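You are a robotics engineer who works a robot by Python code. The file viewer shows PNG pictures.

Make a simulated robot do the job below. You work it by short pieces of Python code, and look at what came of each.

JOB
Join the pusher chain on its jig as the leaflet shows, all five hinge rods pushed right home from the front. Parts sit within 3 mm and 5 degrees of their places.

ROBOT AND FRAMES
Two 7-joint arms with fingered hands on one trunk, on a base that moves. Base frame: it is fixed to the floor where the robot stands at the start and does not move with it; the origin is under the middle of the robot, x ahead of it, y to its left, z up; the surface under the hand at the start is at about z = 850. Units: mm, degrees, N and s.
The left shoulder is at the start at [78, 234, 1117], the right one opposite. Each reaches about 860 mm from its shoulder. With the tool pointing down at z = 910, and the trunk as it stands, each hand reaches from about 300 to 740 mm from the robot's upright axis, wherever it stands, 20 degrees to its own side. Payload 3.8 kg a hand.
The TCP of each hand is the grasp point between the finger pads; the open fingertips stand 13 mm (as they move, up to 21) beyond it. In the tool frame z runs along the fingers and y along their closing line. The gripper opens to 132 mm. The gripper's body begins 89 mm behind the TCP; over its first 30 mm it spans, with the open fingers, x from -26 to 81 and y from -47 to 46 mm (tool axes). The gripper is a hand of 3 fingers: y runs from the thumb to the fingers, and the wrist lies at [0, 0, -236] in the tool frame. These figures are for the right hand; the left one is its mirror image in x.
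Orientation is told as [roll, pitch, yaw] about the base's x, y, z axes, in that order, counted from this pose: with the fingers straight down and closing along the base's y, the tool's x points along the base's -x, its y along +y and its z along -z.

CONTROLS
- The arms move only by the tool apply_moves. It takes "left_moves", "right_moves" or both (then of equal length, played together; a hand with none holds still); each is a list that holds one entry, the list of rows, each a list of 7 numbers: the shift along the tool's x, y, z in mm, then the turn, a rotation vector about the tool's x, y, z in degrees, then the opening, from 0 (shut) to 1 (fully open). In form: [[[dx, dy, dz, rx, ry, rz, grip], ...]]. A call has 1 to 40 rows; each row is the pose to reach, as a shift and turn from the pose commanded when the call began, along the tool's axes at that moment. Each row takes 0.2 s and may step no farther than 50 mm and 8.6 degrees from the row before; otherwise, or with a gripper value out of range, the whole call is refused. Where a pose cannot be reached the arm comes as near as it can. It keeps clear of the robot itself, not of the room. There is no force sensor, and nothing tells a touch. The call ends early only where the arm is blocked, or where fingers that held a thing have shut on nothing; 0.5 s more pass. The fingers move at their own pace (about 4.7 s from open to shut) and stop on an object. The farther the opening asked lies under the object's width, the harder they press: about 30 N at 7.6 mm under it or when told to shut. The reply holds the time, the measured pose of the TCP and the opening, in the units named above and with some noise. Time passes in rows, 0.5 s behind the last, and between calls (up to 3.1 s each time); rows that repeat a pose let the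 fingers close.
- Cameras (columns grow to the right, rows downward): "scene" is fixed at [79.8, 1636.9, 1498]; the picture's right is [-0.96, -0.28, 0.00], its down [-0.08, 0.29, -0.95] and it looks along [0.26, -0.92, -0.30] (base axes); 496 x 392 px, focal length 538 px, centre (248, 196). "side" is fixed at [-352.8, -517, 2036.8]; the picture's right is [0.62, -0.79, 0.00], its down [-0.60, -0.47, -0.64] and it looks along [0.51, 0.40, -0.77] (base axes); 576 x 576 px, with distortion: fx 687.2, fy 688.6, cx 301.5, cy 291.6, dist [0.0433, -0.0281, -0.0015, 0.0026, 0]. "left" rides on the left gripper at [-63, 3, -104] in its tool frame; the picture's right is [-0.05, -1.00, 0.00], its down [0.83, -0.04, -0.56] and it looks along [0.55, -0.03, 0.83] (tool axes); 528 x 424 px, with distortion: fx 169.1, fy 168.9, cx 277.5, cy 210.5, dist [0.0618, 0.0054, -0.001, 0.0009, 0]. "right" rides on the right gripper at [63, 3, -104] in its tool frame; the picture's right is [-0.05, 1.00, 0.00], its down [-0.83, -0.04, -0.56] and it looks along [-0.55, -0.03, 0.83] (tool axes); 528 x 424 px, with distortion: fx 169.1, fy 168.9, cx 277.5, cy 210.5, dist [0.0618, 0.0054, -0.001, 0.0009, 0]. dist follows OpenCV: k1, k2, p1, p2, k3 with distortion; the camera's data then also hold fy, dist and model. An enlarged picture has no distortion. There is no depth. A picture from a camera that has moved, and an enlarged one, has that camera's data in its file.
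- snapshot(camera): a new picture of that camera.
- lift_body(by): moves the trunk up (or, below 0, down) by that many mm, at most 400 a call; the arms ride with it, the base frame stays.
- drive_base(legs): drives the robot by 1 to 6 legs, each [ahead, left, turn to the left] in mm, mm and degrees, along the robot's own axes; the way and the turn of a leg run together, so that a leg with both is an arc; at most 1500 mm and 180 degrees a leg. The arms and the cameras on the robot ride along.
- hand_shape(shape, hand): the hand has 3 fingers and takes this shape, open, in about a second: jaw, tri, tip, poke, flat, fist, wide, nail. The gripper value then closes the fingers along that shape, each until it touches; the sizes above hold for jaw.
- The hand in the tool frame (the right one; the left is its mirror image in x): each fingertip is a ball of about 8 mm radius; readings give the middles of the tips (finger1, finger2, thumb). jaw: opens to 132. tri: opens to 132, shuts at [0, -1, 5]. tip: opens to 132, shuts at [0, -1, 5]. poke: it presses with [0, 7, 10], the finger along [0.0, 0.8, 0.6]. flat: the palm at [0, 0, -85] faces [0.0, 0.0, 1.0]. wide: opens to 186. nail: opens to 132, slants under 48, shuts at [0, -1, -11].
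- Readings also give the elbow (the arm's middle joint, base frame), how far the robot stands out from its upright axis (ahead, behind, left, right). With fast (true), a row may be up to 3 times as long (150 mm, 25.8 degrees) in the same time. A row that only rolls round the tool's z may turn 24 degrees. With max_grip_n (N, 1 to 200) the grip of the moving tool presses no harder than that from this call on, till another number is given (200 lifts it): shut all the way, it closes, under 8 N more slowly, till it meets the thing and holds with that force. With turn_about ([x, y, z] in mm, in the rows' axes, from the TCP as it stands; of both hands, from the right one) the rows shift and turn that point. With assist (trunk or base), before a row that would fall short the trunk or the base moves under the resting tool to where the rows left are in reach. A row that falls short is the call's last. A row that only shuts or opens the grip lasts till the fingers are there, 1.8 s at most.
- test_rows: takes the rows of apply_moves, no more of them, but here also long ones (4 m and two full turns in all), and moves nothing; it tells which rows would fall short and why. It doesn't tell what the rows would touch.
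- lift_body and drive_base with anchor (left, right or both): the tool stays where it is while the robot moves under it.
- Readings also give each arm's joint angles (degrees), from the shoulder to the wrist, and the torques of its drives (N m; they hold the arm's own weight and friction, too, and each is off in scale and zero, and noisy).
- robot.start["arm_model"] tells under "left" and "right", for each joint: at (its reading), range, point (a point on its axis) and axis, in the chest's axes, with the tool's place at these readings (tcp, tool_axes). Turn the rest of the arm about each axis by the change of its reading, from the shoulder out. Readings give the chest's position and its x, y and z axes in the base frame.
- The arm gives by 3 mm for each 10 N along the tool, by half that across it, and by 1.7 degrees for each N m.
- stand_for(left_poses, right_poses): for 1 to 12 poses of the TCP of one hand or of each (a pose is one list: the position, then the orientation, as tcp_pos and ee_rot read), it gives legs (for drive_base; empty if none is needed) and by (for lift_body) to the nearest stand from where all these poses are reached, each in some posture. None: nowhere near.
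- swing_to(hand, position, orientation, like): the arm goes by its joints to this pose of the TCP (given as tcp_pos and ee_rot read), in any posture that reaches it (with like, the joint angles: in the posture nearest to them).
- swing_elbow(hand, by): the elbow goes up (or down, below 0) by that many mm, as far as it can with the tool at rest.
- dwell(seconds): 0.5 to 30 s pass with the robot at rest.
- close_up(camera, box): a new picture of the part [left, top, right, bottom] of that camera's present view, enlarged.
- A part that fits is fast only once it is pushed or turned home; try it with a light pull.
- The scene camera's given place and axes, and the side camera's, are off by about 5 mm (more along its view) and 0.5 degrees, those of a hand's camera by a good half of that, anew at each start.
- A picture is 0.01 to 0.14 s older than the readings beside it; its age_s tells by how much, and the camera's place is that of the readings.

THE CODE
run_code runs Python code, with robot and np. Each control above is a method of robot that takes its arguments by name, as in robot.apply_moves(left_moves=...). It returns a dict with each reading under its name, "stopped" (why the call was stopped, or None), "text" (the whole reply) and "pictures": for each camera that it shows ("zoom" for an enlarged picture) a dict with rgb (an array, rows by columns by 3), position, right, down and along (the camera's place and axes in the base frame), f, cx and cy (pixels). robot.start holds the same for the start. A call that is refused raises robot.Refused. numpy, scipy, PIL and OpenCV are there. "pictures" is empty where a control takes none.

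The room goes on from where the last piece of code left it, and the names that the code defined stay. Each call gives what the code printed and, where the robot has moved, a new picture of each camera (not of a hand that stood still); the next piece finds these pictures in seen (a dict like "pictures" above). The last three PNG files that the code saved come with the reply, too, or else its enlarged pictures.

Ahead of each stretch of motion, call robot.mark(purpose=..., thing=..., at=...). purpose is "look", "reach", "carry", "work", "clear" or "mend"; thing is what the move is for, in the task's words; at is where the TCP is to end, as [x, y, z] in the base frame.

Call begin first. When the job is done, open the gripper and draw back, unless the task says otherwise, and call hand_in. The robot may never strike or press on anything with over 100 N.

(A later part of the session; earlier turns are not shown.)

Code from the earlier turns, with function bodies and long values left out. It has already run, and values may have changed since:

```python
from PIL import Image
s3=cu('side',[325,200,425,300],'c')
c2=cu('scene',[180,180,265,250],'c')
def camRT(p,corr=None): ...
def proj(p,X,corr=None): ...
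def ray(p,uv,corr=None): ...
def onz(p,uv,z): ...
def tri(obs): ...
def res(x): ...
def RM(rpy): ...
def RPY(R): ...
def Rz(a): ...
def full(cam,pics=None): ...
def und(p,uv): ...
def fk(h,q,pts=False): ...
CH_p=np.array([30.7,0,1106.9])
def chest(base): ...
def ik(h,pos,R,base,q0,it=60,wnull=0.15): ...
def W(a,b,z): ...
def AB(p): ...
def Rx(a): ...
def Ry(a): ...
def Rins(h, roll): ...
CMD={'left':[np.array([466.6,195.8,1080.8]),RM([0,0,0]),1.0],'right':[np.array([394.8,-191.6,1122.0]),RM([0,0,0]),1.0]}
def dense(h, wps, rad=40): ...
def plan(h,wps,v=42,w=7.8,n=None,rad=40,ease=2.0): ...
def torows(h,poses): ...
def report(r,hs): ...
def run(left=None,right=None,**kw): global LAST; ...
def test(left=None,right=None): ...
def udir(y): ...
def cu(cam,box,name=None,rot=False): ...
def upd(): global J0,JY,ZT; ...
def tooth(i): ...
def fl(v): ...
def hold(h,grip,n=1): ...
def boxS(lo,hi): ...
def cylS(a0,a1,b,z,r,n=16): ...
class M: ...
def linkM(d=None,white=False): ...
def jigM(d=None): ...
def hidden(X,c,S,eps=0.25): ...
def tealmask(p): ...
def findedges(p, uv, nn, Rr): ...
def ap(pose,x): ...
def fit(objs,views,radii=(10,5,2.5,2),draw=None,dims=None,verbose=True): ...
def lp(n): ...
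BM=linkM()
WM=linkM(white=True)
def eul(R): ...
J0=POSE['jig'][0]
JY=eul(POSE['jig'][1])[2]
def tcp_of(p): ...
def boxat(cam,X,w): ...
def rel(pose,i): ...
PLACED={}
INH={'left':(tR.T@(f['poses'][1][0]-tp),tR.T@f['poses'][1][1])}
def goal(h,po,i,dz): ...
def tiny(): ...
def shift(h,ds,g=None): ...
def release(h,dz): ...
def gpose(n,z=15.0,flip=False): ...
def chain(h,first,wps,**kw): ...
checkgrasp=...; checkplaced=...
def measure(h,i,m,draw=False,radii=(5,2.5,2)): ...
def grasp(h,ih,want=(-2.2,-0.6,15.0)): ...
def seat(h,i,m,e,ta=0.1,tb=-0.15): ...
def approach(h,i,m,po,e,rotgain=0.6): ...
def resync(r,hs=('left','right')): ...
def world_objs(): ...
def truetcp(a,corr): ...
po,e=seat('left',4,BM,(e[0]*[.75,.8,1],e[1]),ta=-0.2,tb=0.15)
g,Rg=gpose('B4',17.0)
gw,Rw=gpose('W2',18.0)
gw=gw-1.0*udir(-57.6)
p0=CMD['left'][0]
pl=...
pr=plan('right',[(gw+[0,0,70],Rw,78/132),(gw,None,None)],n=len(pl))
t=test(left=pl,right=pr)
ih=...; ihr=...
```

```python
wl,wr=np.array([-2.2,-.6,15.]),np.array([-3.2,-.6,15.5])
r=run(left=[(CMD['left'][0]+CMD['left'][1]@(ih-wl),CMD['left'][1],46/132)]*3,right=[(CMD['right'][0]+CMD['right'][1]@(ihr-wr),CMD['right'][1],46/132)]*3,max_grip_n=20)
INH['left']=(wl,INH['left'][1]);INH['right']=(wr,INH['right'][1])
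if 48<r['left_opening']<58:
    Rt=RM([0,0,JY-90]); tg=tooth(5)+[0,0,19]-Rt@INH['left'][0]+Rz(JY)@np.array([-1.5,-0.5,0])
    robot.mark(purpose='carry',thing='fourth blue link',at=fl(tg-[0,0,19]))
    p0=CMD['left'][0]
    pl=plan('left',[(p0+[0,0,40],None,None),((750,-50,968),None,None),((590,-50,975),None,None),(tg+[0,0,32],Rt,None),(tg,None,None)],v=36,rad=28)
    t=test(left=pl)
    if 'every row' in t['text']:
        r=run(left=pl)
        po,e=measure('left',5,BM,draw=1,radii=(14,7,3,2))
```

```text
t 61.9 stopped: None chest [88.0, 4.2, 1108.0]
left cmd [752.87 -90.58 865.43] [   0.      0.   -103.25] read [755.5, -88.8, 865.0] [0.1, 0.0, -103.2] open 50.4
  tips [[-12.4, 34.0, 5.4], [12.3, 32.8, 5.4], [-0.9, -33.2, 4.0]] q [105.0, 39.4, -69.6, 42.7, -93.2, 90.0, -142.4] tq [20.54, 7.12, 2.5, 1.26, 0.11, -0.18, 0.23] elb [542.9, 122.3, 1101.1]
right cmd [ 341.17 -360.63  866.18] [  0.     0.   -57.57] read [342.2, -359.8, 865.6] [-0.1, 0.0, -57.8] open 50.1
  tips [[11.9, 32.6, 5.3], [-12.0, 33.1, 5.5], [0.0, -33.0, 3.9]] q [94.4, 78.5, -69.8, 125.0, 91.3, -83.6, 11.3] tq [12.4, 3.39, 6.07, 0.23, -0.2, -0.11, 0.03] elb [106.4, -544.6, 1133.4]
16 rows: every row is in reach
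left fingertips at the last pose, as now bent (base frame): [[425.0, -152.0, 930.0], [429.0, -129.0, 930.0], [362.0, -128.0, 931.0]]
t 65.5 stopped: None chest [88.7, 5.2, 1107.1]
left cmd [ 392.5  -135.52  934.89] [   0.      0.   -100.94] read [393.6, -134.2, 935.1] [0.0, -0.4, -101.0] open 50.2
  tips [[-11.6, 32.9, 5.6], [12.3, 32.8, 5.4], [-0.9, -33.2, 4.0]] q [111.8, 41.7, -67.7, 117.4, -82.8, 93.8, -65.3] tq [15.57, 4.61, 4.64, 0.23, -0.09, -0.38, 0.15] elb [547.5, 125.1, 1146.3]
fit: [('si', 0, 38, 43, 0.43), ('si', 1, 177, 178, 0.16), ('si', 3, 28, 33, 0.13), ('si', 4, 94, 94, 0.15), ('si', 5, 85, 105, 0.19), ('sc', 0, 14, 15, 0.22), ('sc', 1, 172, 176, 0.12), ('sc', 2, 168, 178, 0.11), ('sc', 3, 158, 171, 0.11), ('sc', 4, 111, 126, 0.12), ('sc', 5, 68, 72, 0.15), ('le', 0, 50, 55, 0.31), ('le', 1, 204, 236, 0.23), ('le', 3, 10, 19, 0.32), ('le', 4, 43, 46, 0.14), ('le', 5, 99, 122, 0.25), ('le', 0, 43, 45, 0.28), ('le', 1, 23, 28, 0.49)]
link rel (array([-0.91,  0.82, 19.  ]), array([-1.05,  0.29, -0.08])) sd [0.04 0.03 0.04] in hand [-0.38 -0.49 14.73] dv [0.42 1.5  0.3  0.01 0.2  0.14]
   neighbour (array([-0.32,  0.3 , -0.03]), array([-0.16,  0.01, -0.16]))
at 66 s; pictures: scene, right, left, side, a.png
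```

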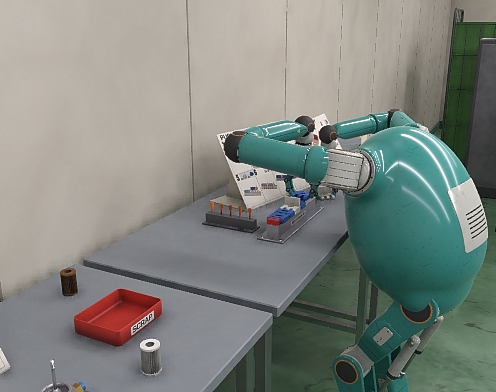

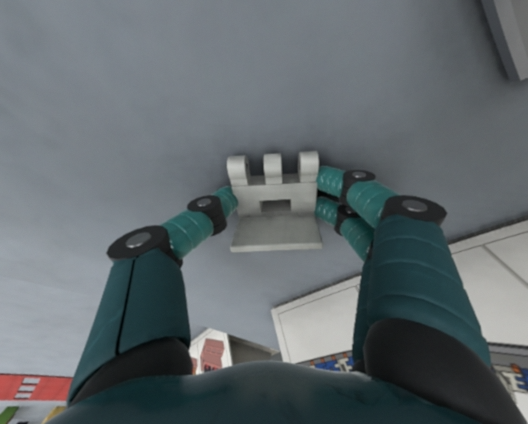

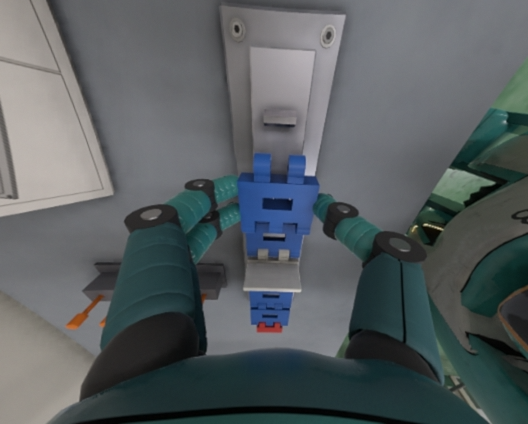

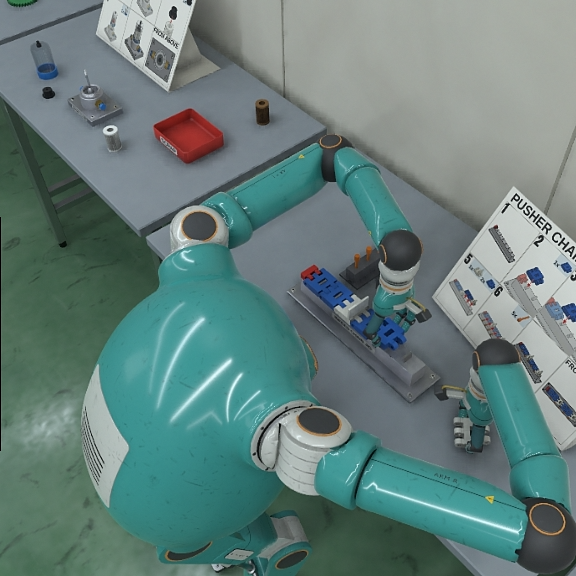

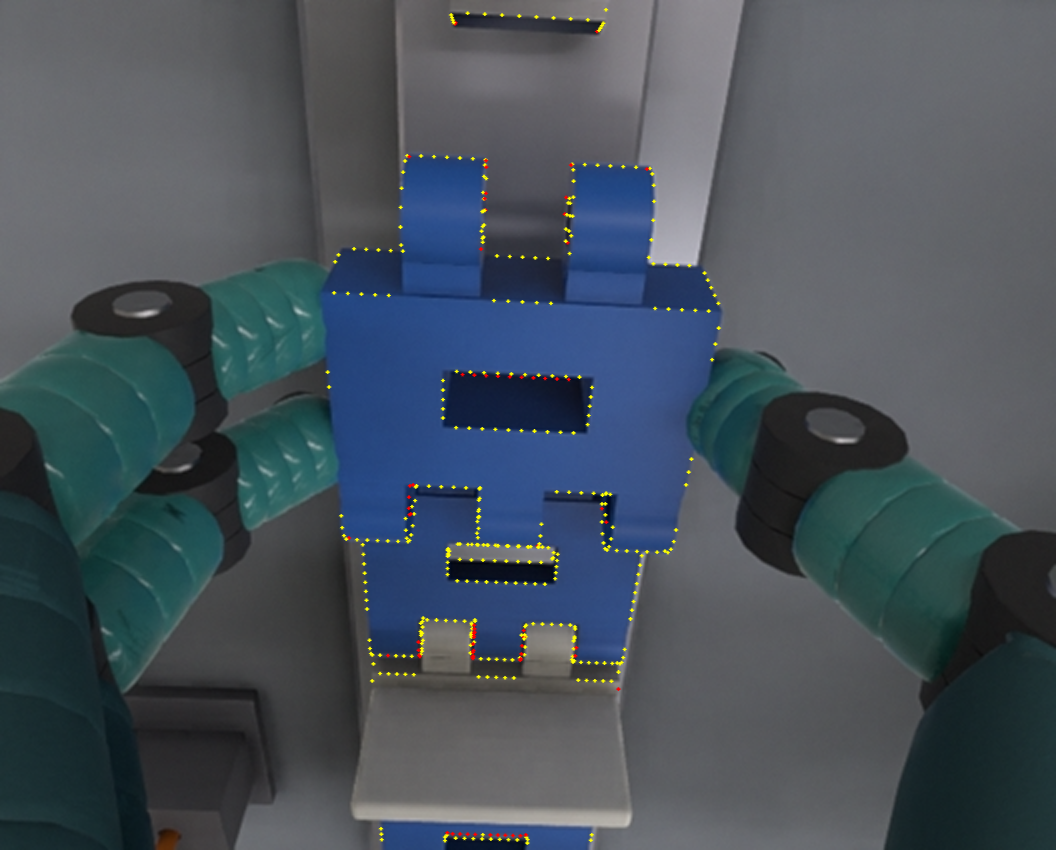

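```python
def seat(h,i,m,e,ta=0.1,tb=-0.15):
    d=np.array([ta,tb,12.0])-e[0]; t0=e[1].copy()
    r=run(**{h:shift(h,[d*[1,1,.3],d*[1,1,.6],d])})
    po,e=measure(h,i,m)
    if e[0][2]<12.9 and np.abs(e[1]-t0).max()<1.0:
        d=np.array([ta,tb,-0.3])-e[0]; d[:2]*=0.7
        r=run(**{h:shift(h,[d*[1,1,.3],d*[1,1,.65],d*[1,1,.9],d])})
        po,e=measure(h,i,m)
    _=cu('side',boxat('side',tooth(i)+[0,0,10],70)); Image.fromarray(_['rgb']).save('a.png')
    return po,e
po,e=seat('left',5,BM,(e[0]*[.8,.8,1],e[1]),ta=-0.2,tb=0.1)
```

```text
t 66.5 stopped: None chest [88.7, 5.2, 1107.1]
left cmd [ 392.92 -136.17  927.89] [   0.      0.   -100.94] read [394.8, -134.4, 926.8] [-0.1, -0.4, -101.0] open 50.2
  tips [[-11.6, 32.9, 5.6], [12.3, 32.8, 5.4], [-0.9, -33.2, 4.0]] q [111.1, 41.5, -68.3, 117.3, -83.8, 93.4, -65.5] tq [16.03, 4.16, 4.83, 0.21, 0.08, -0.24, 0.22] elb [543.2, 125.5, 1141.2]
link rel (array([ 0.31,  0.32, 11.88]), array([-1.12,  0.37, -0.13])) sd [0.04 0.04 0.04] in hand [-0.39  0.47 14.9 ] dv [-0.36  1.52  0.41  0.08  0.13  0.01]
   neighbour (array([-0.33,  0.29, -0.  ]), array([-0.02,  0.01, -0.06]))
t 67.8 stopped: None chest [88.9, 5.3, 1107.1]
left cmd [ 392.54 -136.25  915.71] [   0.      0.   -100.94] read [394.2, -135.4, 915.2] [0.0, -0.3, -101.0] open 50.2
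  tips [[-12.1, 33.4, 5.6], [12.3, 32.8, 5.4], [-0.9, -33.2, 4.0]] q [110.0, 41.0, -69.2, 117.6, -85.4, 92.7, -65.2] tq [15.89, 4.23, 4.81, 0.55, 0.5, -0.47, 0.17] elb [547.6, 124.6, 1134.7]
link rel (array([-0.33, -0.2 ,  0.21]), array([-0.23,  0.06, -0.08])) sd [0.04 0.04 0.05] in hand [-0.63  0.43 14.33] dv [ 0.1   1.12 -0.18 -0.03  0.02 -0.  ]
   neighbour (array([-0.31,  0.34, -0.04]), array([0.12, 0.07, 0.05]))
at 68 s; pictures: scene, left, side, a.png
```

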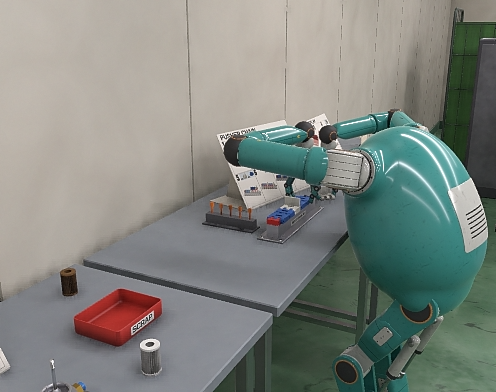

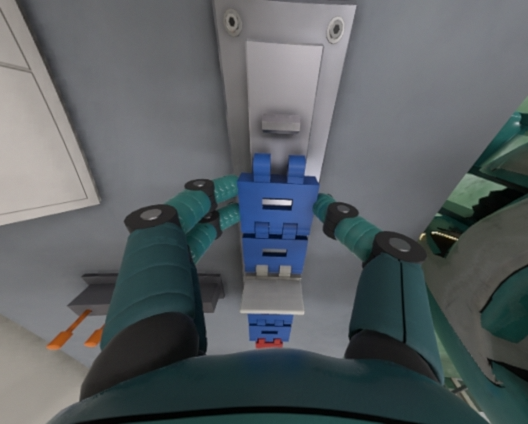

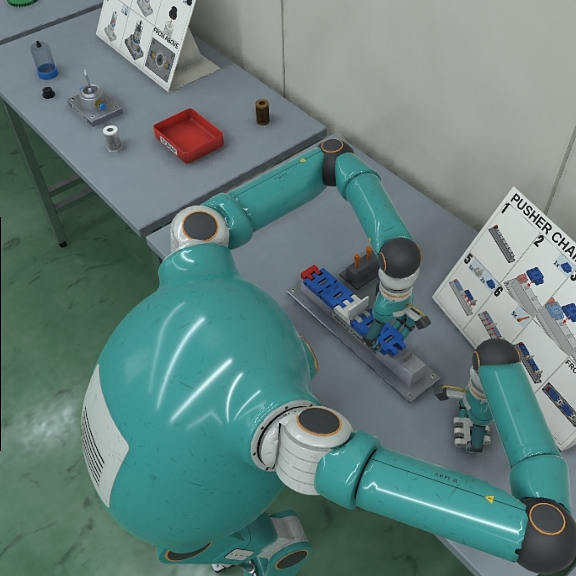

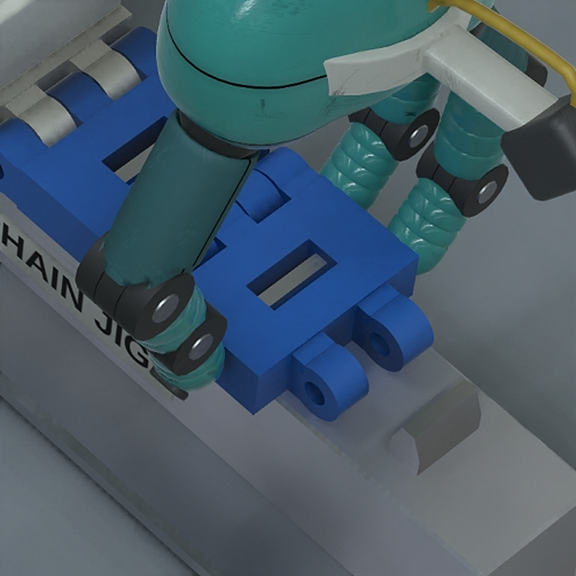

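```python
r=run(left=release('left',0.3))
Rt=RM([0,0,JY-90]); tg=tooth(6)+[0,0,20]-Rt@INH['right'][0]+Rz(JY)@np.array([-1.2,-0.3,0])
robot.mark(purpose='carry',thing='second white pusher link (the left hand draws back)',at=fl(tg-[0,0,20]))
p0=CMD['left'][0]; park=np.array([60,18,0])+Rz(-25)@np.array([450,270,1030])
pl=plan('left',[(p0+[0,0,75],None,None),(park,RM([0,0,-85]),None)],rad=25,v=40)
p0=CMD['right'][0]
pr=plan('right',[(p0+[0,0,90],None,None),(tg+[0,0,22],Rt,None),(tg,None,None)],v=26,rad=30)
t=test(left=pl,right=pr)
print([round(float(np.linalg.norm(pl[min(i,len(pl)-1)][0][:2]-pr[i][0][:2]))) for i in range(len(pr))])
if 'every row' in t['text']:
    r=run(left=pl,right=pr)
    checkplaced(5,BM,draw=False)
    po,e=measure('right',6,WM,draw=1,radii=(14,7,3,2))
```

```text
t 69.1 stopped: None chest [88.7, 5.2, 1107.1]
left cmd [ 392.54 -136.25  915.41] [   0.      0.   -100.94] read [393.4, -134.6, 914.6] [-0.1, -0.4, -101.0] open 66.5
  tips [[-12.1, 41.6, 5.1], [12.2, 41.5, 5.0], [-0.6, -43.5, 3.9]] q [109.9, 41.1, -69.3, 117.6, -85.5, 92.6, -65.3] tq [15.63, 4.52, 4.41, 0.67, -0.01, -0.2, 0.21] elb [547.6, 124.6, 1134.7]
13 rows: every row is in reach
left fingertips at the last pose, as now bent (base frame): [[627.0, 65.0, 1024.0], [624.0, 89.0, 1024.0], [541.0, 70.0, 1026.0]]
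right fingertips at the last pose, as now bent (base frame): [[419.0, -177.0, 932.0], [415.0, -201.0, 932.0], [352.0, -176.0, 932.0]]
[230, 230, 241, 272, 288, 300, 312, 326, 340, 344, 332, 324, 324]
t 72.4 stopped: None chest [88.4, 4.3, 1105.8]
left cmd [ 581.95   72.52 1030.  ] [  0.   0. -85.] read [583.6, 72.8, 1030.8] [0.0, 0.0, -85.3] open 66.7
  tips [[-12.1, 41.6, 5.1], [12.4, 41.3, 5.2], [-0.6, -43.5, 3.9]] q [105.7, 83.2, -56.3, 109.7, -72.5, 104.3, -95.2] tq [12.96, 4.64, 4.63, -0.52, 0.06, -0.21, 0.18] elb [508.6, 348.8, 1185.8]
right cmd [ 383.54 -183.49  936.39] [   0.      0.   -100.94] read [385.9, -183.0, 936.8] [0.1, -0.1, -101.2] open 50.3
  tips [[11.9, 32.6, 5.3], [-12.0, 33.1, 5.5], [0.0, -33.0, 3.9]] q [114.9, 50.4, -72.3, 120.3, 100.3, -89.5, 81.5] tq [15.22, 2.03, 6.37, -0.24, -0.19, -0.02, 0.12] elb [260.0, -454.3, 1171.4]
fit: [('si', 0, 31, 38, 0.37), ('si', 1, 124, 136, 0.23), ('si', 3, 28, 33, 0.14), ('si', 4, 97, 97, 0.15), ('si', 5, 166, 178, 0.17), ('sc', 0, 28, 30, 0.13), ('sc', 1, 133, 139, 0.11), ('sc', 2, 166, 179, 0.1), ('sc', 3, 158, 171, 0.11), ('sc', 4, 110, 126, 0.11), ('sc', 5, 67, 70, 0.13)]
placed 5 (array([-0.34, -0.04,  0.07]), array([ 0.04, -0.04,  0.02])) [0.06 0.04 0.05 0.14 0.14 0.09]
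fit: [('si', 0, 20, 20, 0.35), ('si', 1, 153, 157, 0.2), ('si', 4, 21, 21, 0.18), ('si', 5, 129, 137, 0.16), ('si', 6, 106, 112, 0.16), ('sc', 0, 28, 30, 0.1), ('sc', 1, 162, 172, 0.12), ('sc', 2, 162, 175, 0.09), ('sc', 3, 161, 170, 0.1), ('sc', 4, 112, 126, 0.12), ('sc', 5, 66, 69, 0.13), ('sc', 6, 133, 139, 0.11), ('ri', 0, 4, 6, 0.81), ('ri', 1, 146, 160, 0.19), ('ri', 6, 90, 95, 0.37), ('ri', 0, 33, 40, 0.73), ('ri', 1, 39, 41, 0.31), ('ri', 5, 91, 102, 0.38), ('ri', 6, 182, 192, 0.22)]
link rel (array([-0.68, -1.74, 21.3 ]), array([ 0.86, -0.12,  0.2 ])) sd [0.04 0.04 0.05] in hand [-4.61  0.05 14.22] dv [ 1.14  1.72 -0.24  0.4   0.   -0.21]
   neighbour (array([-0.38, -0.07,  0.08]), array([ 0.26, -0.07, -0.05]))
at 72 s; pictures: scene, right, left, side, a.png
```

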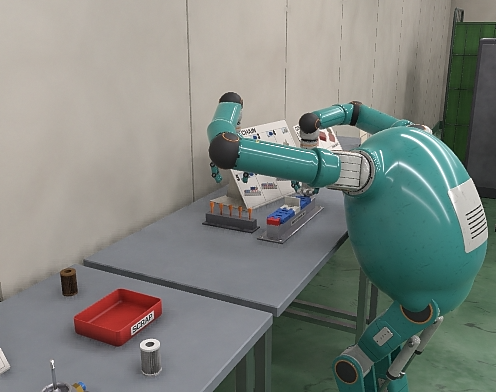

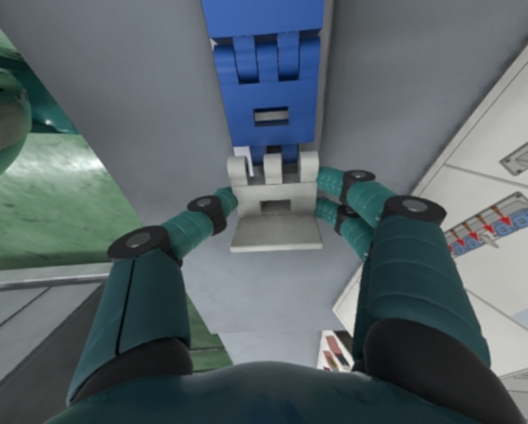

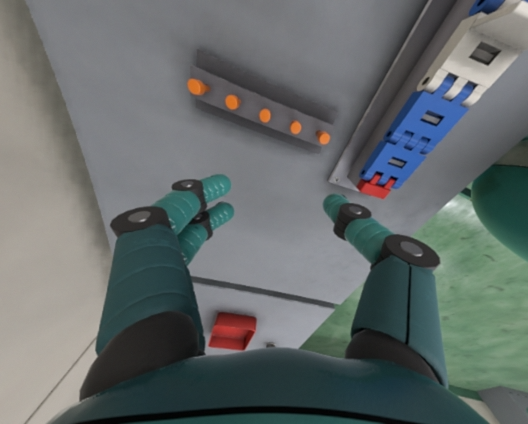

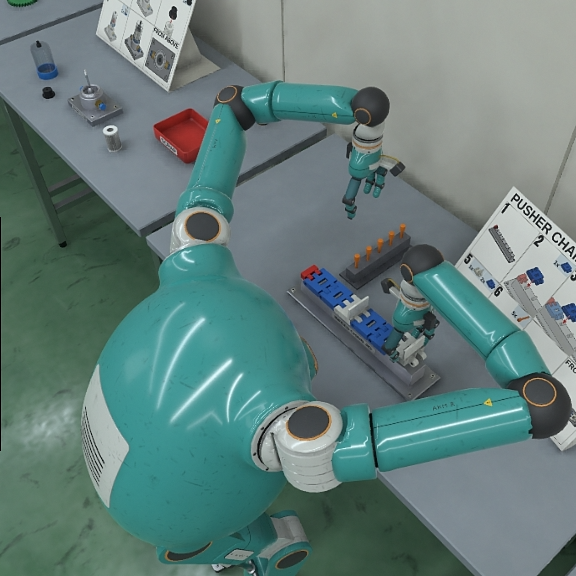

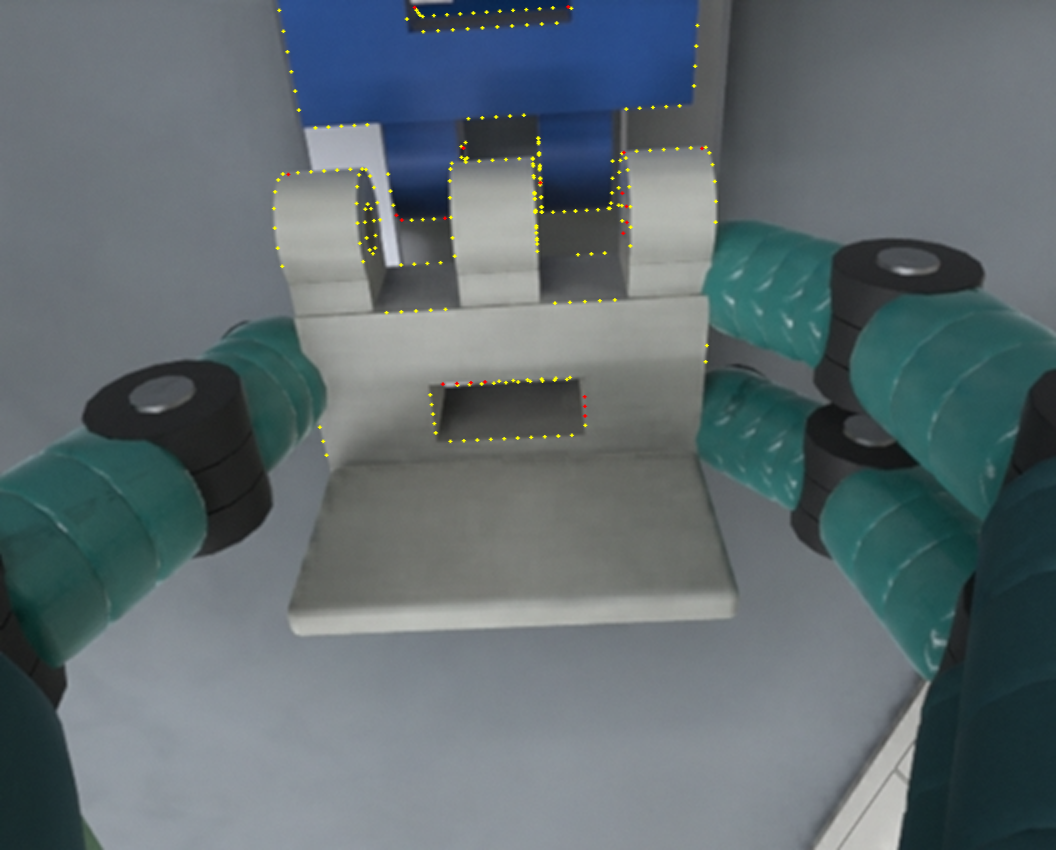

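```python
po,e=seat('right',6,WM,(e[0]*[.75,.85,1],e[1]),ta=-0.2,tb=0.0)
```

```text
t 73.2 stopped: None chest [88.4, 4.2, 1105.8]
right cmd [ 384.13 -182.09  927.09] [   0.      0.   -100.94] read [385.2, -180.2, 927.8] [0.1, -0.1, -101.2] open 50.3
  tips [[11.9, 32.6, 5.3], [-12.0, 33.1, 5.5], [0.0, -33.0, 3.9]] q [114.0, 49.8, -73.1, 120.3, 98.9, -88.8, 81.8] tq [14.9, 1.89, 6.33, -0.08, -0.24, -0.07, 0.09] elb [260.1, -450.0, 1166.7]
link rel (array([-0.25, -0.17, 11.41]), array([ 0.89, -0.21,  0.1 ])) sd [0.05 0.04 0.05] in hand [-4.42  0.21 14.87] dv [ 1.19  0.8  -0.01  0.18  0.04 -0.1 ]
   neighbour (array([-0.36, -0.07,  0.05]), array([ 0.4 , -0.08, -0.03]))
t 74.4 stopped: None chest [88.4, 4.4, 1105.8]
right cmd [ 384.18 -181.98  915.38] [   0.      0.   -100.94] read [386.0, -181.9, 915.1] [0.1, -0.1, -101.2] open 50.3
  tips [[11.9, 32.6, 5.3], [-12.0, 33.1, 5.5], [0.0, -33.0, 3.9]] q [112.8, 49.5, -73.8, 120.6, 97.3, -88.0, 81.9] tq [14.62, 2.12, 5.63, -0.32, -0.2, -0.58, 0.08] elb [262.5, -449.5, 1158.7]
link rel (array([-0.03, -0.09,  0.1 ]), array([ 0.33, -0.04,  0.05])) sd [0.06 0.05 0.05] in hand [-4.51  0.14 14.44] dv [ 1.29  1.01 -0.28  0.18 -0.01 -0.05]
   neighbour (array([-0.42, -0.18,  0.15]), array([-0.04, -0.  , -0.15]))
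at 74 s; pictures: scene, right, side, a.png
```

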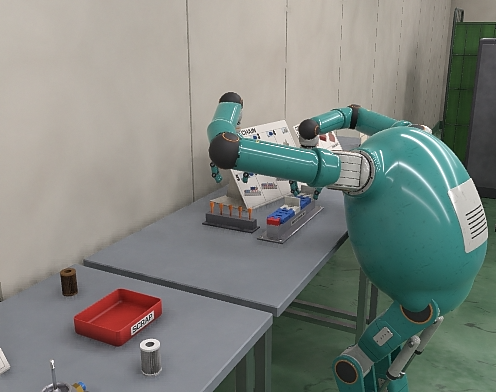

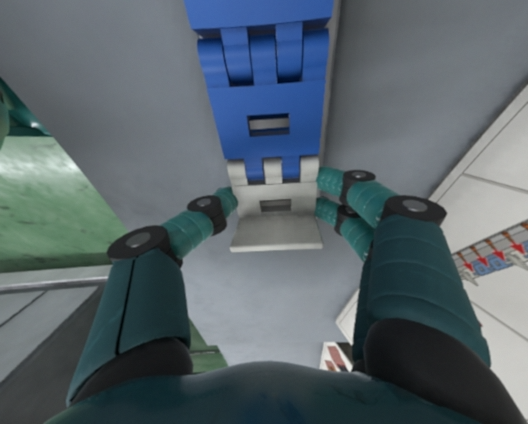

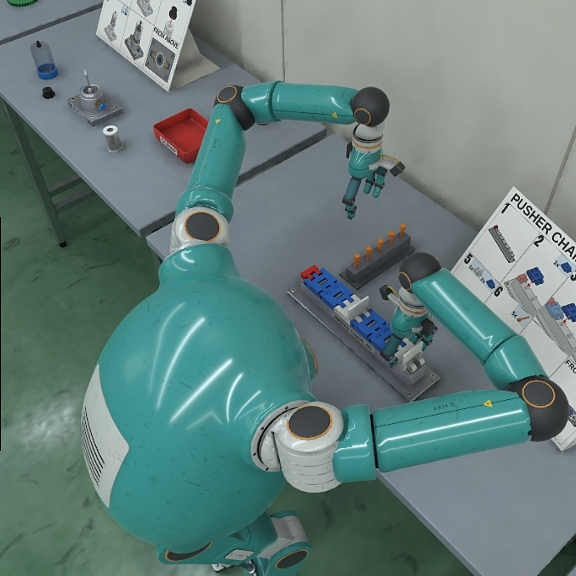

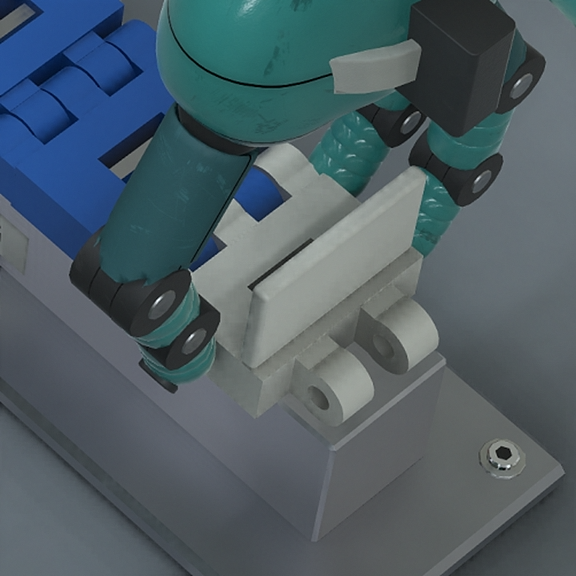

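```python
PLACED[6]=(WM,po)
RD=dict(R=6.,H=16.,r=3.,c=0.6,L=70.)
def rodM(d=None,L=None,tip=False):
    # x from the head's top toward the tip
    d=d or RD; R,H,r,c=d['R'],d['H'],d['r'],d['c']; L=L or d['L']; m=M()
    m.arc(c*.3,0,0,R-c*.3,n=24); m.arc(H-c*.3,0,0,R-c*.3,n=24)
    m.C+=[(1,H-1,0,0,R,8),(H+1,L-5,0,0,r,int((L-H)/2))]
    m.S+=[cylS(0,H,0,0,R-0.1,24),cylS(H-1,L,0,0,r,16)]
    return m
RDN=Rz(JY)@Ry(90)
sA=cu('side',[325,200,425,300]); cA=cu('scene',[180,180,265,250]); lA=cu('left',[175,45,345,181]); lB=cu('left',[340,50,510,200])
objs=[dict(m=rodM(L=38),pose=(W(515.2+36*i,140.3,924.4),RDN),sig=[2,2,2,1,1,0]) for i in range(5)]+world_objs()
f=fit(objs,[([sA],None),([cA],None),([lA,lB],[3,3,3,.3,.3,.3])],radii=(8,4,2),verbose=False)
for o,p in zip(objs,f['poses']): o['pose']=p
lA['corr']=lB['corr']=f['corr'][2]
f=fit(objs,[([sA],None),([cA],None),([lA,lB],[3,3,3,.3,.3,.3])],radii=(2,),dims=([0,1,2,3,4],lambda d:rodM(dict(RD,**d),L=38),dict(R=6.,H=16.,r=3.)),draw=[(sA,'a')],verbose=False)
print(f['dims']); ROD=f['poses'][:5]
for t,R in ROD: print(AB(t),AB(R[:,0])*57.3)
print('rack top',AB(tri([(s3,(246,778)),(c2,(836,465))])),'J0',AB(J0))
def Rpick(): return Rz(JY)@Ry(90)@Rz(-JY)@Rins('right',0)
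res_=[]
for a0 in [0,25,50]:
  for b0 in [540,580,620]:
    for hd in [-18,-11,-4]:
        base=(*W(a0,b0,0)[:2],hd); ms=[];qs=[]
        for pos,R,q0 in [(W(659,140,975),Rpick(),[116,56,-83,40,99,-98,88]),(W(515,140,923),Rpick(),[102,90,-77,92,101,-86,115]),(W(305,114,909),Rins('right',0),[53,113,-122,135,91,94,62]),(W(305,-86,909),Rins('right',0),[50,115,-121,101,92,93,102]),(W(372,114,909),Rins('right',0),[70,113,-130,134,95,88,62]),(W(372,-86,909),Rins('right',0),[50,115,-121,101,92,93,102])]:
            q,e,m,el=ik('right',pos,R,base,q0,it=30,wnull=0.08); ms.append(m-e);qs.append(np.r_[q,el])
        res_.append((min(ms),a0,b0,hd,np.round(ms),np.round(qs)))
res_.sort(key=lambda o:-o[0])
for o in res_[:10]: print(o[:5])
print(res_[0][5]);print(res_[1][5])
PS=[[*W(659,140,975),*RPY(Rpick())],[*W(515,140,923),*RPY(Rpick())]]+[[*W(a,b,909),*RPY(Rins('right',0))] for a in (305,372) for b in (114,-86)]
print(np.round(PS,1))
print(robot.stand_for(right_poses=[[float(x) for x in p] for p in PS])['text'])
print(robot.stand_for(right_poses=[[float(x) for x in PS[i]] for i in (1,2,4)])['text'])
print(robot.stand_for(right_poses=[[float(x) for x in PS[i]] for i in (0,3,5)])['text'])
print(robot.stand_for(right_poses=[[float(x) for x in PS[i]] for i in (2,3,4,5)])['text'])
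```

```text
Traceback (most recent call last):
  File "code38", line 17, in <module>
    f=fit(objs,[([sA],None),([cA],None),([lA,lB],[3,3,3,.3,.3,.3])],radii=(2,),dims=([0,1,2,3,4],lambda d:rodM(dict(RD,**d),L=38),dict(R=6.,H=16.,r=3.)),draw=[(sA,'a')],verbose=False)
  File "code18", line 121, in fit
    so=least_squares(rs,x[fr],max_nfev=15); x[fr]=so.x
  File "code18", line 116, in rs
    if dims and i in dims[0]: Xl=ms[i].pts(cl)[0][idx]
                                 ~~~~~~~~~~~~~~~~^^^^^
IndexError: index 84 is out of bounds for axis 0 with size 84
at 74 s; pictures: 214_zoom.png, 215_zoom.png, 216_zoom.png
```

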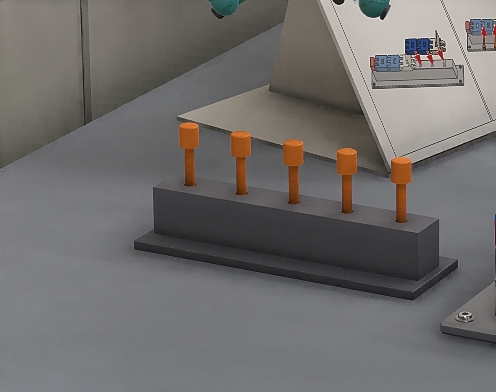

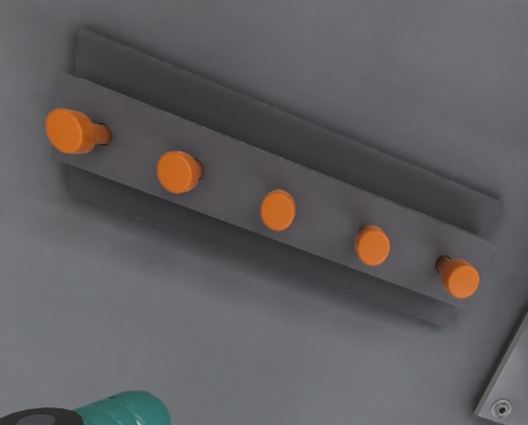

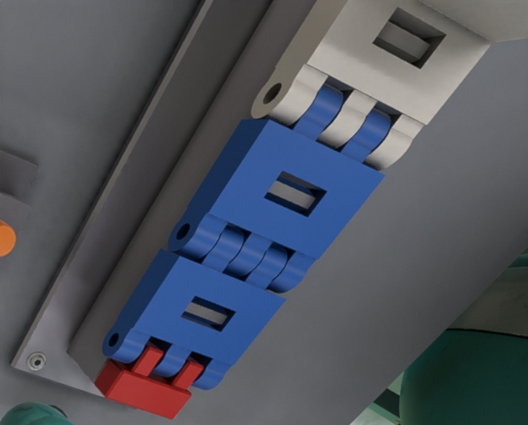

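```python
def rodM(d=None,L=None):
    d=d or RD; R,H,r,c=d['R'],d['H'],d['r'],d['c']; L=L or d['L']; m=M()
    m.arc(c*.3,0,0,R-c*.3,n=24); m.arc(H-c*.3,0,0,R-c*.3,n=24)
    m.C+=[(1,H-1,0,0,R,8),(H+1,L-5,0,0,r,10 if L<45 else 30)]
    m.S+=[cylS(0,H,0,0,R-0.1,24),cylS(H-1,L,0,0,r,16)]
    return m
f=fit(objs,[([sA],None),([cA],None),([lA,lB],[3,3,3,.3,.3,.3])],radii=(5,2,),dims=([0,1,2,3,4],lambda d:rodM(dict(RD,**d),L=38),dict(R=6.,H=15.,r=3.)),verbose=False)
print(f['dims']); ROD=f['poses'][:5]
for t,R in ROD: print(AB(t),AB(R[:,0])*57.3)
print('rack top',AB(tri([(s3,(246,778)),(c2,(836,465))])),'J0',AB(J0))
def Rpick(): return Rz(JY)@Ry(90)@Rz(-JY)@Rins('right',0)
res_=[]
for a0 in [0,25,50]:
  for b0 in [540,580,620]:
    for hd in [-18,-11,-4]:
        base=(*W(a0,b0,0)[:2],hd); ms=[];qs=[]
        for pos,R,q0 in [(W(659,140,975),Rpick(),[116,56,-83,40,99,-98,88]),(W(515,140,923),Rpick(),[102,90,-77,92,101,-86,115]),(W(305,114,909),Rins('right',0),[53,113,-122,135,91,94,62]),(W(305,-86,909),Rins('right',0),[50,115,-121,101,92,93,102]),(W(372,114,909),Rins('right',0),[70,113,-130,134,95,88,62]),(W(372,-86,909),Rins('right',0),[50,115,-121,101,92,93,102])]:
            q,e,m,el=ik('right',pos,R,base,q0,it=30,wnull=0.08); ms.append(m-e);qs.append(np.r_[q,el])
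        res_.append((min(ms),a0,b0,hd,np.round(ms),np.round(qs)))
res_.sort(key=lambda o:-o[0])
for o in res_[:10]: print(o[:5])
print(res_[0][5]);print(res_[1][5])
import warnings; warnings.filterwarnings('ignore')
PS=[[*W(659,140,975),*RPY(Rpick())],[*W(515,140,923),*RPY(Rpick())]]+[[*W(a,b,909),*RPY(Rins('right',0))] for a in (305,372) for b in (114,-86)]
print(np.round(PS,1))
print(robot.stand_for(right_poses=[[float(x) for x in p] for p in PS])['text'])
print(robot.stand_for(right_poses=[[float(x) for x in PS[i]] for i in (1,2,4)])['text'])
print(robot.stand_for(right_poses=[[float(x) for x in PS[i]] for i in (0,3,5)])['text'])
print(robot.stand_for(right_poses=[[float(x) for x in PS[i]] for i in (2,3,4,5)])['text'])
_=cu('scene',[220,230,496,392],'a'); _=cu('side',[0,0,300,300],'b')
```

```text
{'R': np.float64(5.98), 'H': np.float64(13.05), 'r': np.float64(2.92)}
[514.86 140.5  924.68] [  0.28   0.33 -57.3 ]
[550.75 140.47 924.73] [  0.22   0.32 -57.3 ]
[586.82 140.47 924.65] [ -0.02   0.13 -57.3 ]
[622.64 140.4  924.75] [  0.26   0.38 -57.3 ]
[658.54 140.42 924.77] [  0.23   0.29 -57.3 ]
rack top [497.22 154.26 887.13] J0 [411.98 139.71 900.89]
(np.float64(15.318865157381365), 25, 620, -11, array([18., 30., 16., 15., 17., 27.]))
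(np.float64(14.947160862692572), 50, 620, -18, array([18., 29., 15., 23., 16., 35.]))
(np.float64(10.895098299808764), 50, 620, -11, array([20., 32., 13., 11., 16., 23.]))
(np.float64(9.540757471637763), 50, 580, -11, array([20., 31., 10., 11., 10., 24.]))
(np.float64(9.171690590313442), 25, 580, -11, array([19., 30.,  9., 16., 10., 28.]))
(np.float64(8.332685964829851), 25, 580, -18, array([ 9., 28.,  8., 29., 11., 36.]))
(np.float64(8.302774360911448), 50, 580, -18, array([19., 29.,  8., 24.,  9., 35.]))
(np.float64(7.754244183790218), 0, 620, -4, array([18., 32.,  9.,  8., 18., 19.]))
(np.float64(7.613335091910887), 0, 580, -4, array([19., 32.,  9.,  8., 12., 20.]))
(np.float64(7.582615348526856), 0, 580, -11, array([ 8., 29.,  9., 21., 11., 32.]))
[[ 112.   62.  -81.   28.   98.  -97.   81.  407.  142. 1170.]
 [  98.   97.  -77.   89.  103.  -85.  105.  234.   47. 1180.]
 [  37.  116. -112.  128.   90.   98.   76.  120.   51. 1203.]
 [  30.  109. -108.   84.   98.  100.  114.  125.   40. 1165.]
 [  53.  117. -114.  127.   96.   85.   76.  118.   52. 1204.]
 [  39.  109. -105.   83.   96.   88.  114.  132.   40. 1167.]]
[[ 115.   54.  -81.   27.   97.  -97.   81.  407.  141. 1170.]
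 [ 102.   89.  -77.   89.  101.  -86.  106.  233.   40. 1173.]
 [  42.  116. -109.  129.   87.   89.   75.   78.   53. 1204.]
 [  38.  110. -105.   85.   89.   92.  113.   86.   42. 1172.]
 [  57.  115. -111.  128.   94.   78.   74.   80.   50. 1197.]
 [  46.  109. -101.   84.   88.   80.  113.   95.   39. 1167.]]
[[ 673.6   12.4  975.     0.     0.   169.1]
 [ 532.2   39.8  923.     0.     0.   169.1]
 [ 321.1   54.1  909.  -169.1   90.     0. ]
 [ 283.1 -142.3  909.  -169.1   90.     0. ]
 [ 386.9   41.4  909.  -169.1   90.     0. ]
 [ 348.9 -155.   909.  -169.1   90.     0. ]]
legs: [[-225.0, 375.0, 0.0], [0.0, 0.0, 60.0]]
by: 0.0
legs: [[0.0, -150.0, 0.0], [0.0, 0.0, 60.0]]
by: 0.0
legs: [[0.0, 225.0, 0.0], [0.0, 0.0, 30.0]]
by: 0.0
legs: [[-150.0, -75.0, 0.0]]
by: 0.0
at 74 s; pictures: scene, side, a.png, b.png
```

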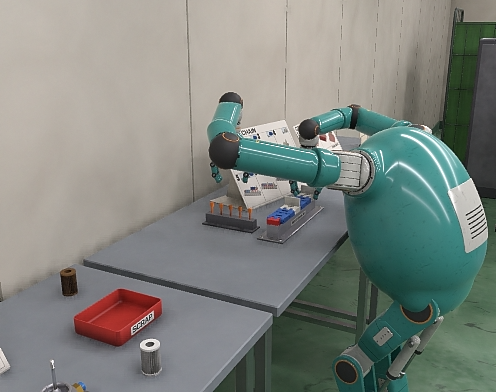

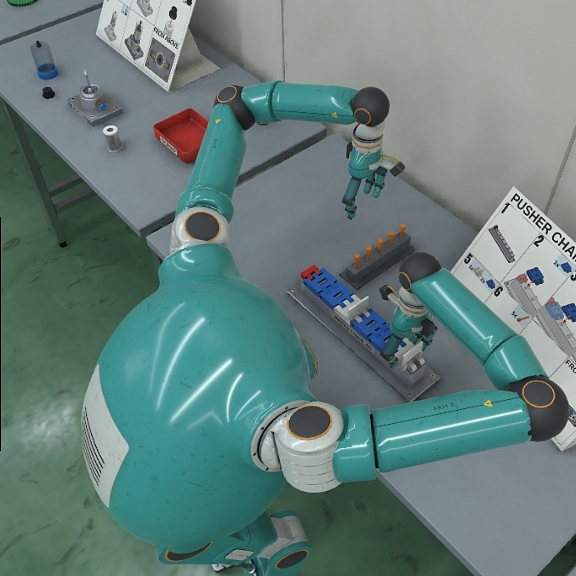

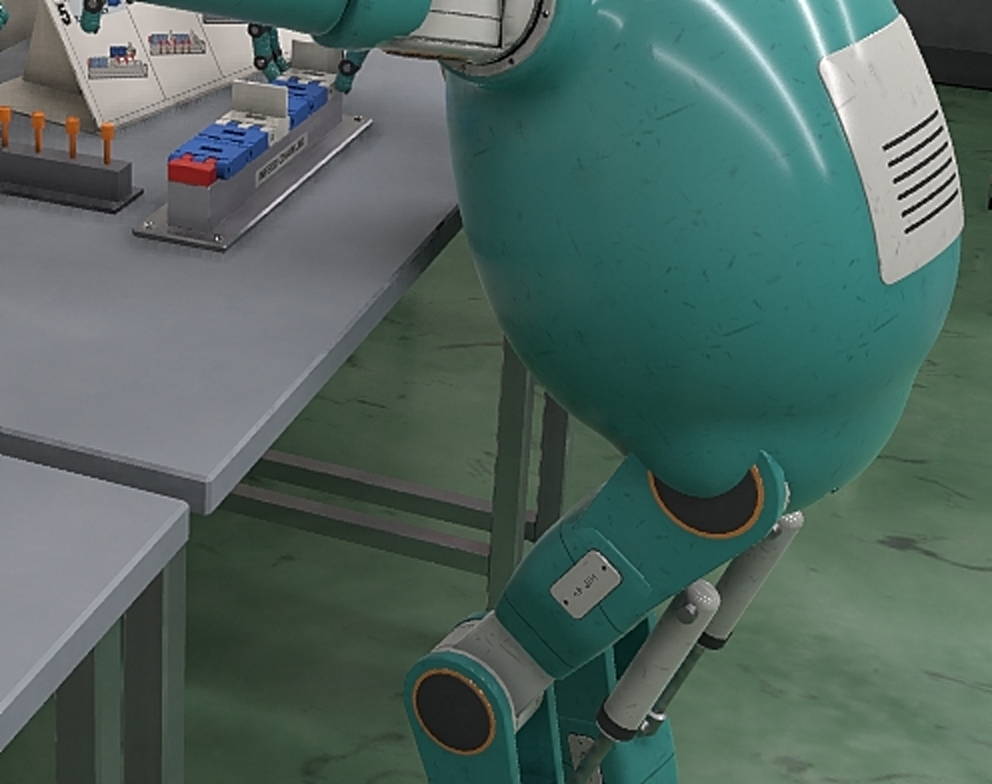

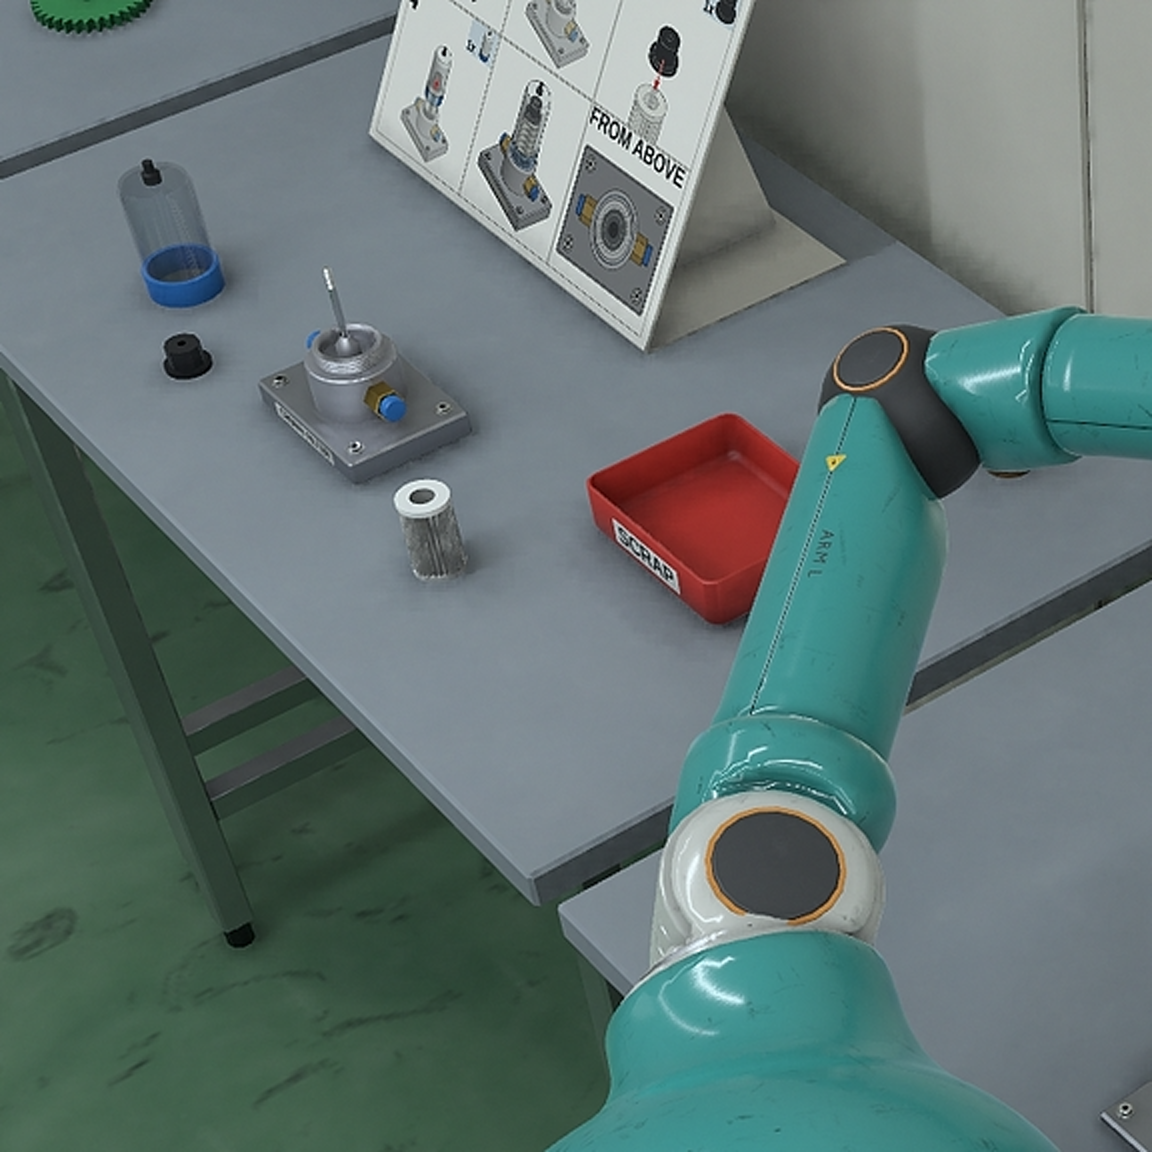

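```python
nb=_
print('nb leaflet corner',AB(onz(nb,(644,350),851)),'table corner',AB(onz(nb,(533,878),851)),AB(onz(nb,(0,345),851)),'leg foot',AB(onz(nb,(240,940),0)),'filter',AB(onz(nb,(440,565),851)))
fa=cu('side',[150,440,350,576]); fb=cu('right',[0,0,230,200]); 
Image.fromarray(fa['rgb']).save('a.png');Image.fromarray(fb['rgb']).save('b.png')
for x in (0,100,200,300):
    X=np.array([60,18,0])+Rz(-25)@np.array([x,-110,0]); print(x,proj(fa,X)/2,proj(fb,X)/2)
```

```text
nb leaflet corner [ 598.06 1036.95  851.  ] table corner [224.11 597.69 851.  ] [ 224.18 1371.61  851.  ] leg foot [ 277.18 1562.65    0.  ] filter [342.28 910.55 851.  ]
0 [[333.57 627.6 ]] [[404.65 212.05]]
100 [[426.36 579.02]] [[450.2  221.54]]
200 [[516.48 531.83]] [[494.72 230.81]]
300 [[604.05 485.99]] [[538.22 239.88]]
at 74 s; pictures: a.png, b.png
```

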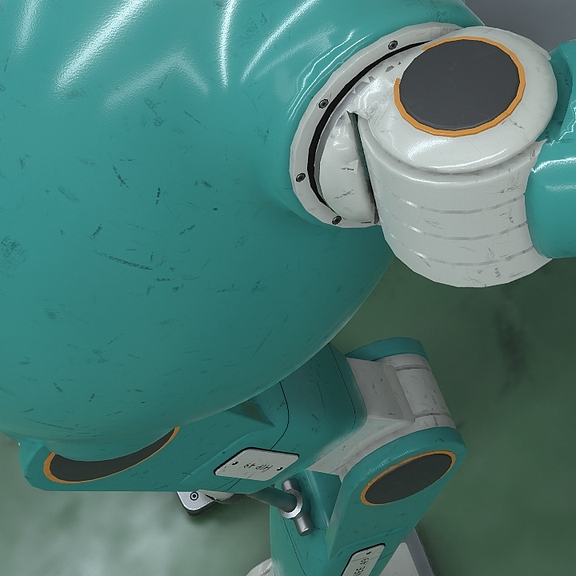

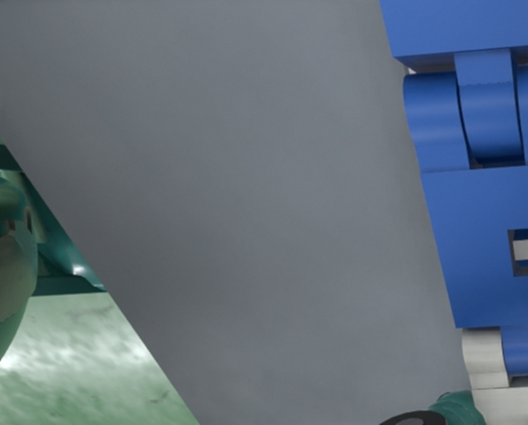

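```python
r=run(right=shift('right',[(0,0,-0.1)],g=70/132))
robot.mark(purpose='reach',thing='first hinge rod',at=fl(ROD[0][0]))
p0=CMD['right'][0]
pr=plan('right',[(p0+[0,0,72],None,None),(W(432,-70,1005),RM([0,0,-125]),40/132)],rad=22,v=32)
r=run(right=pr)
checkplaced(6,WM,draw=False)
cp=np.array(r['chest position']); hd=np.degrees(np.arctan2(r['chest axes'][0][1],r['chest axes'][0][0])); b0=cp-Rz(hd)@CH_p; print(b0,hd,r['robot x, y, heading'])
d=Rz(-hd)@(W(32,612,0)-b0); print(d)
r=robot.drive_base(legs=[[float(d[0]),float(d[1]),float(-12.5-hd)]],anchor='right')
print(r['text']); resync(r); tiny()
```

```text
t 75.6 stopped: None chest [88.3, 4.3, 1105.8]
right cmd [ 384.18 -181.98  915.28] [   0.      0.   -100.94] read [385.5, -182.3, 914.7] [0.1, -0.1, -101.2] open 69.5
  tips [[12.4, 43.3, 5.2], [-12.1, 42.8, 5.1], [-0.6, -43.6, 3.8]] q [112.8, 49.6, -73.9, 120.7, 97.2, -88.0, 82.0] tq [15.41, 1.81, 6.21, -0.44, -0.22, -0.12, 0.04] elb [261.8, -450.6, 1157.3]
t 77.6 stopped: None chest [88.9, 3.7, 1107.6]
right cmd [ 410.88 -150.68 1005.  ] [   0.    0. -125.] read [411.5, -150.1, 1004.2] [0.1, 0.0, -125.1] open 39.9
  tips [[12.4, 27.6, 4.7], [-11.6, 28.1, 5.0], [-0.6, -29.0, 4.0]] q [124.4, 44.9, -71.1, 109.6, 108.4, -93.1, 103.4] tq [15.34, 1.78, 6.48, -0.74, -0.25, -0.17, -0.02] elb [274.8, -416.9, 1217.2]
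fit: [('si', 0, 36, 38, 0.39), ('si', 1, 187, 190, 0.16), ('si', 4, 20, 21, 0.17), ('si', 5, 131, 138, 0.15), ('si', 6, 170, 178, 0.18), ('sc', 1, 115, 128, 0.13), ('sc', 2, 161, 175, 0.09), ('sc', 3, 160, 170, 0.11), ('sc', 4, 112, 126, 0.12), ('sc', 5, 67, 69, 0.14), ('sc', 6, 133, 136, 0.11)]
placed 6 (array([-0.19, -0.04,  0.  ]), array([ 0.19, -0.04,  0.08])) [0.06 0.05 0.07 0.15 0.12 0.08]
[61.09 16.71  0.7 ] -25.064280162353263 [55.1, 21.0, -25.0]
[-166.62  560.29   -0.7 ]
time: 88.0
left_tcp_pos: [603.2, 480.7, 1031.2]
left_ee_rot: [-0.1, 0.0, -78.1]
left_opening: 66.7
left_shape: jaw
left_fingertips: [[-12.1, 41.6, 5.1], [12.4, 41.3, 5.2], [-0.6, -43.5, 3.9]]
left_joint angles: [105.5, 83.2, -56.3, 109.6, -72.6, 104.2, -95.3]
left_joint torques: [12.77, 5.44, 4.45, -0.64, 0.14, -0.19, 0.21]
left_elbow: [491.1, 744.8, 1184.7]
right_tcp_pos: [411.9, -153.6, 1004.2]
right_ee_rot: [0.2, 0.2, -125.1]
right_opening: 39.9
right_shape: jaw
right_fingertips: [[12.4, 27.6, 4.7], [-11.6, 28.1, 5.0], [-0.6, -29.0, 4.0]]
right_joint angles: [105.0, 96.7, -67.8, 102.8, 105.9, -96.6, 49.8]
right_joint torques: [10.79, 2.33, 6.12, -0.43, -0.17, -0.09, 0.04]
right_elbow: [119.3, -202.8, 1194.0]
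trunk travel left (down, up): [-406.0, 76.0]
robot x, y, heading: [91.1, 361.0, -17.8]
stands out: [531.0, 280.0, 557.0, 596.0]
chest position: [119.5, 350.9, 1105.8]
chest axes: [[0.8757, -0.2833, -0.3909], [0.3078, 0.9515, 0.0], [0.3719, -0.1203, 0.9204]]
stopped in leg 1: the robot was blocked (the scanner: something stands in the base's way); the commanded pose is now the measured one
at 88 s; pictures: scene, right, left, side, z.png
```

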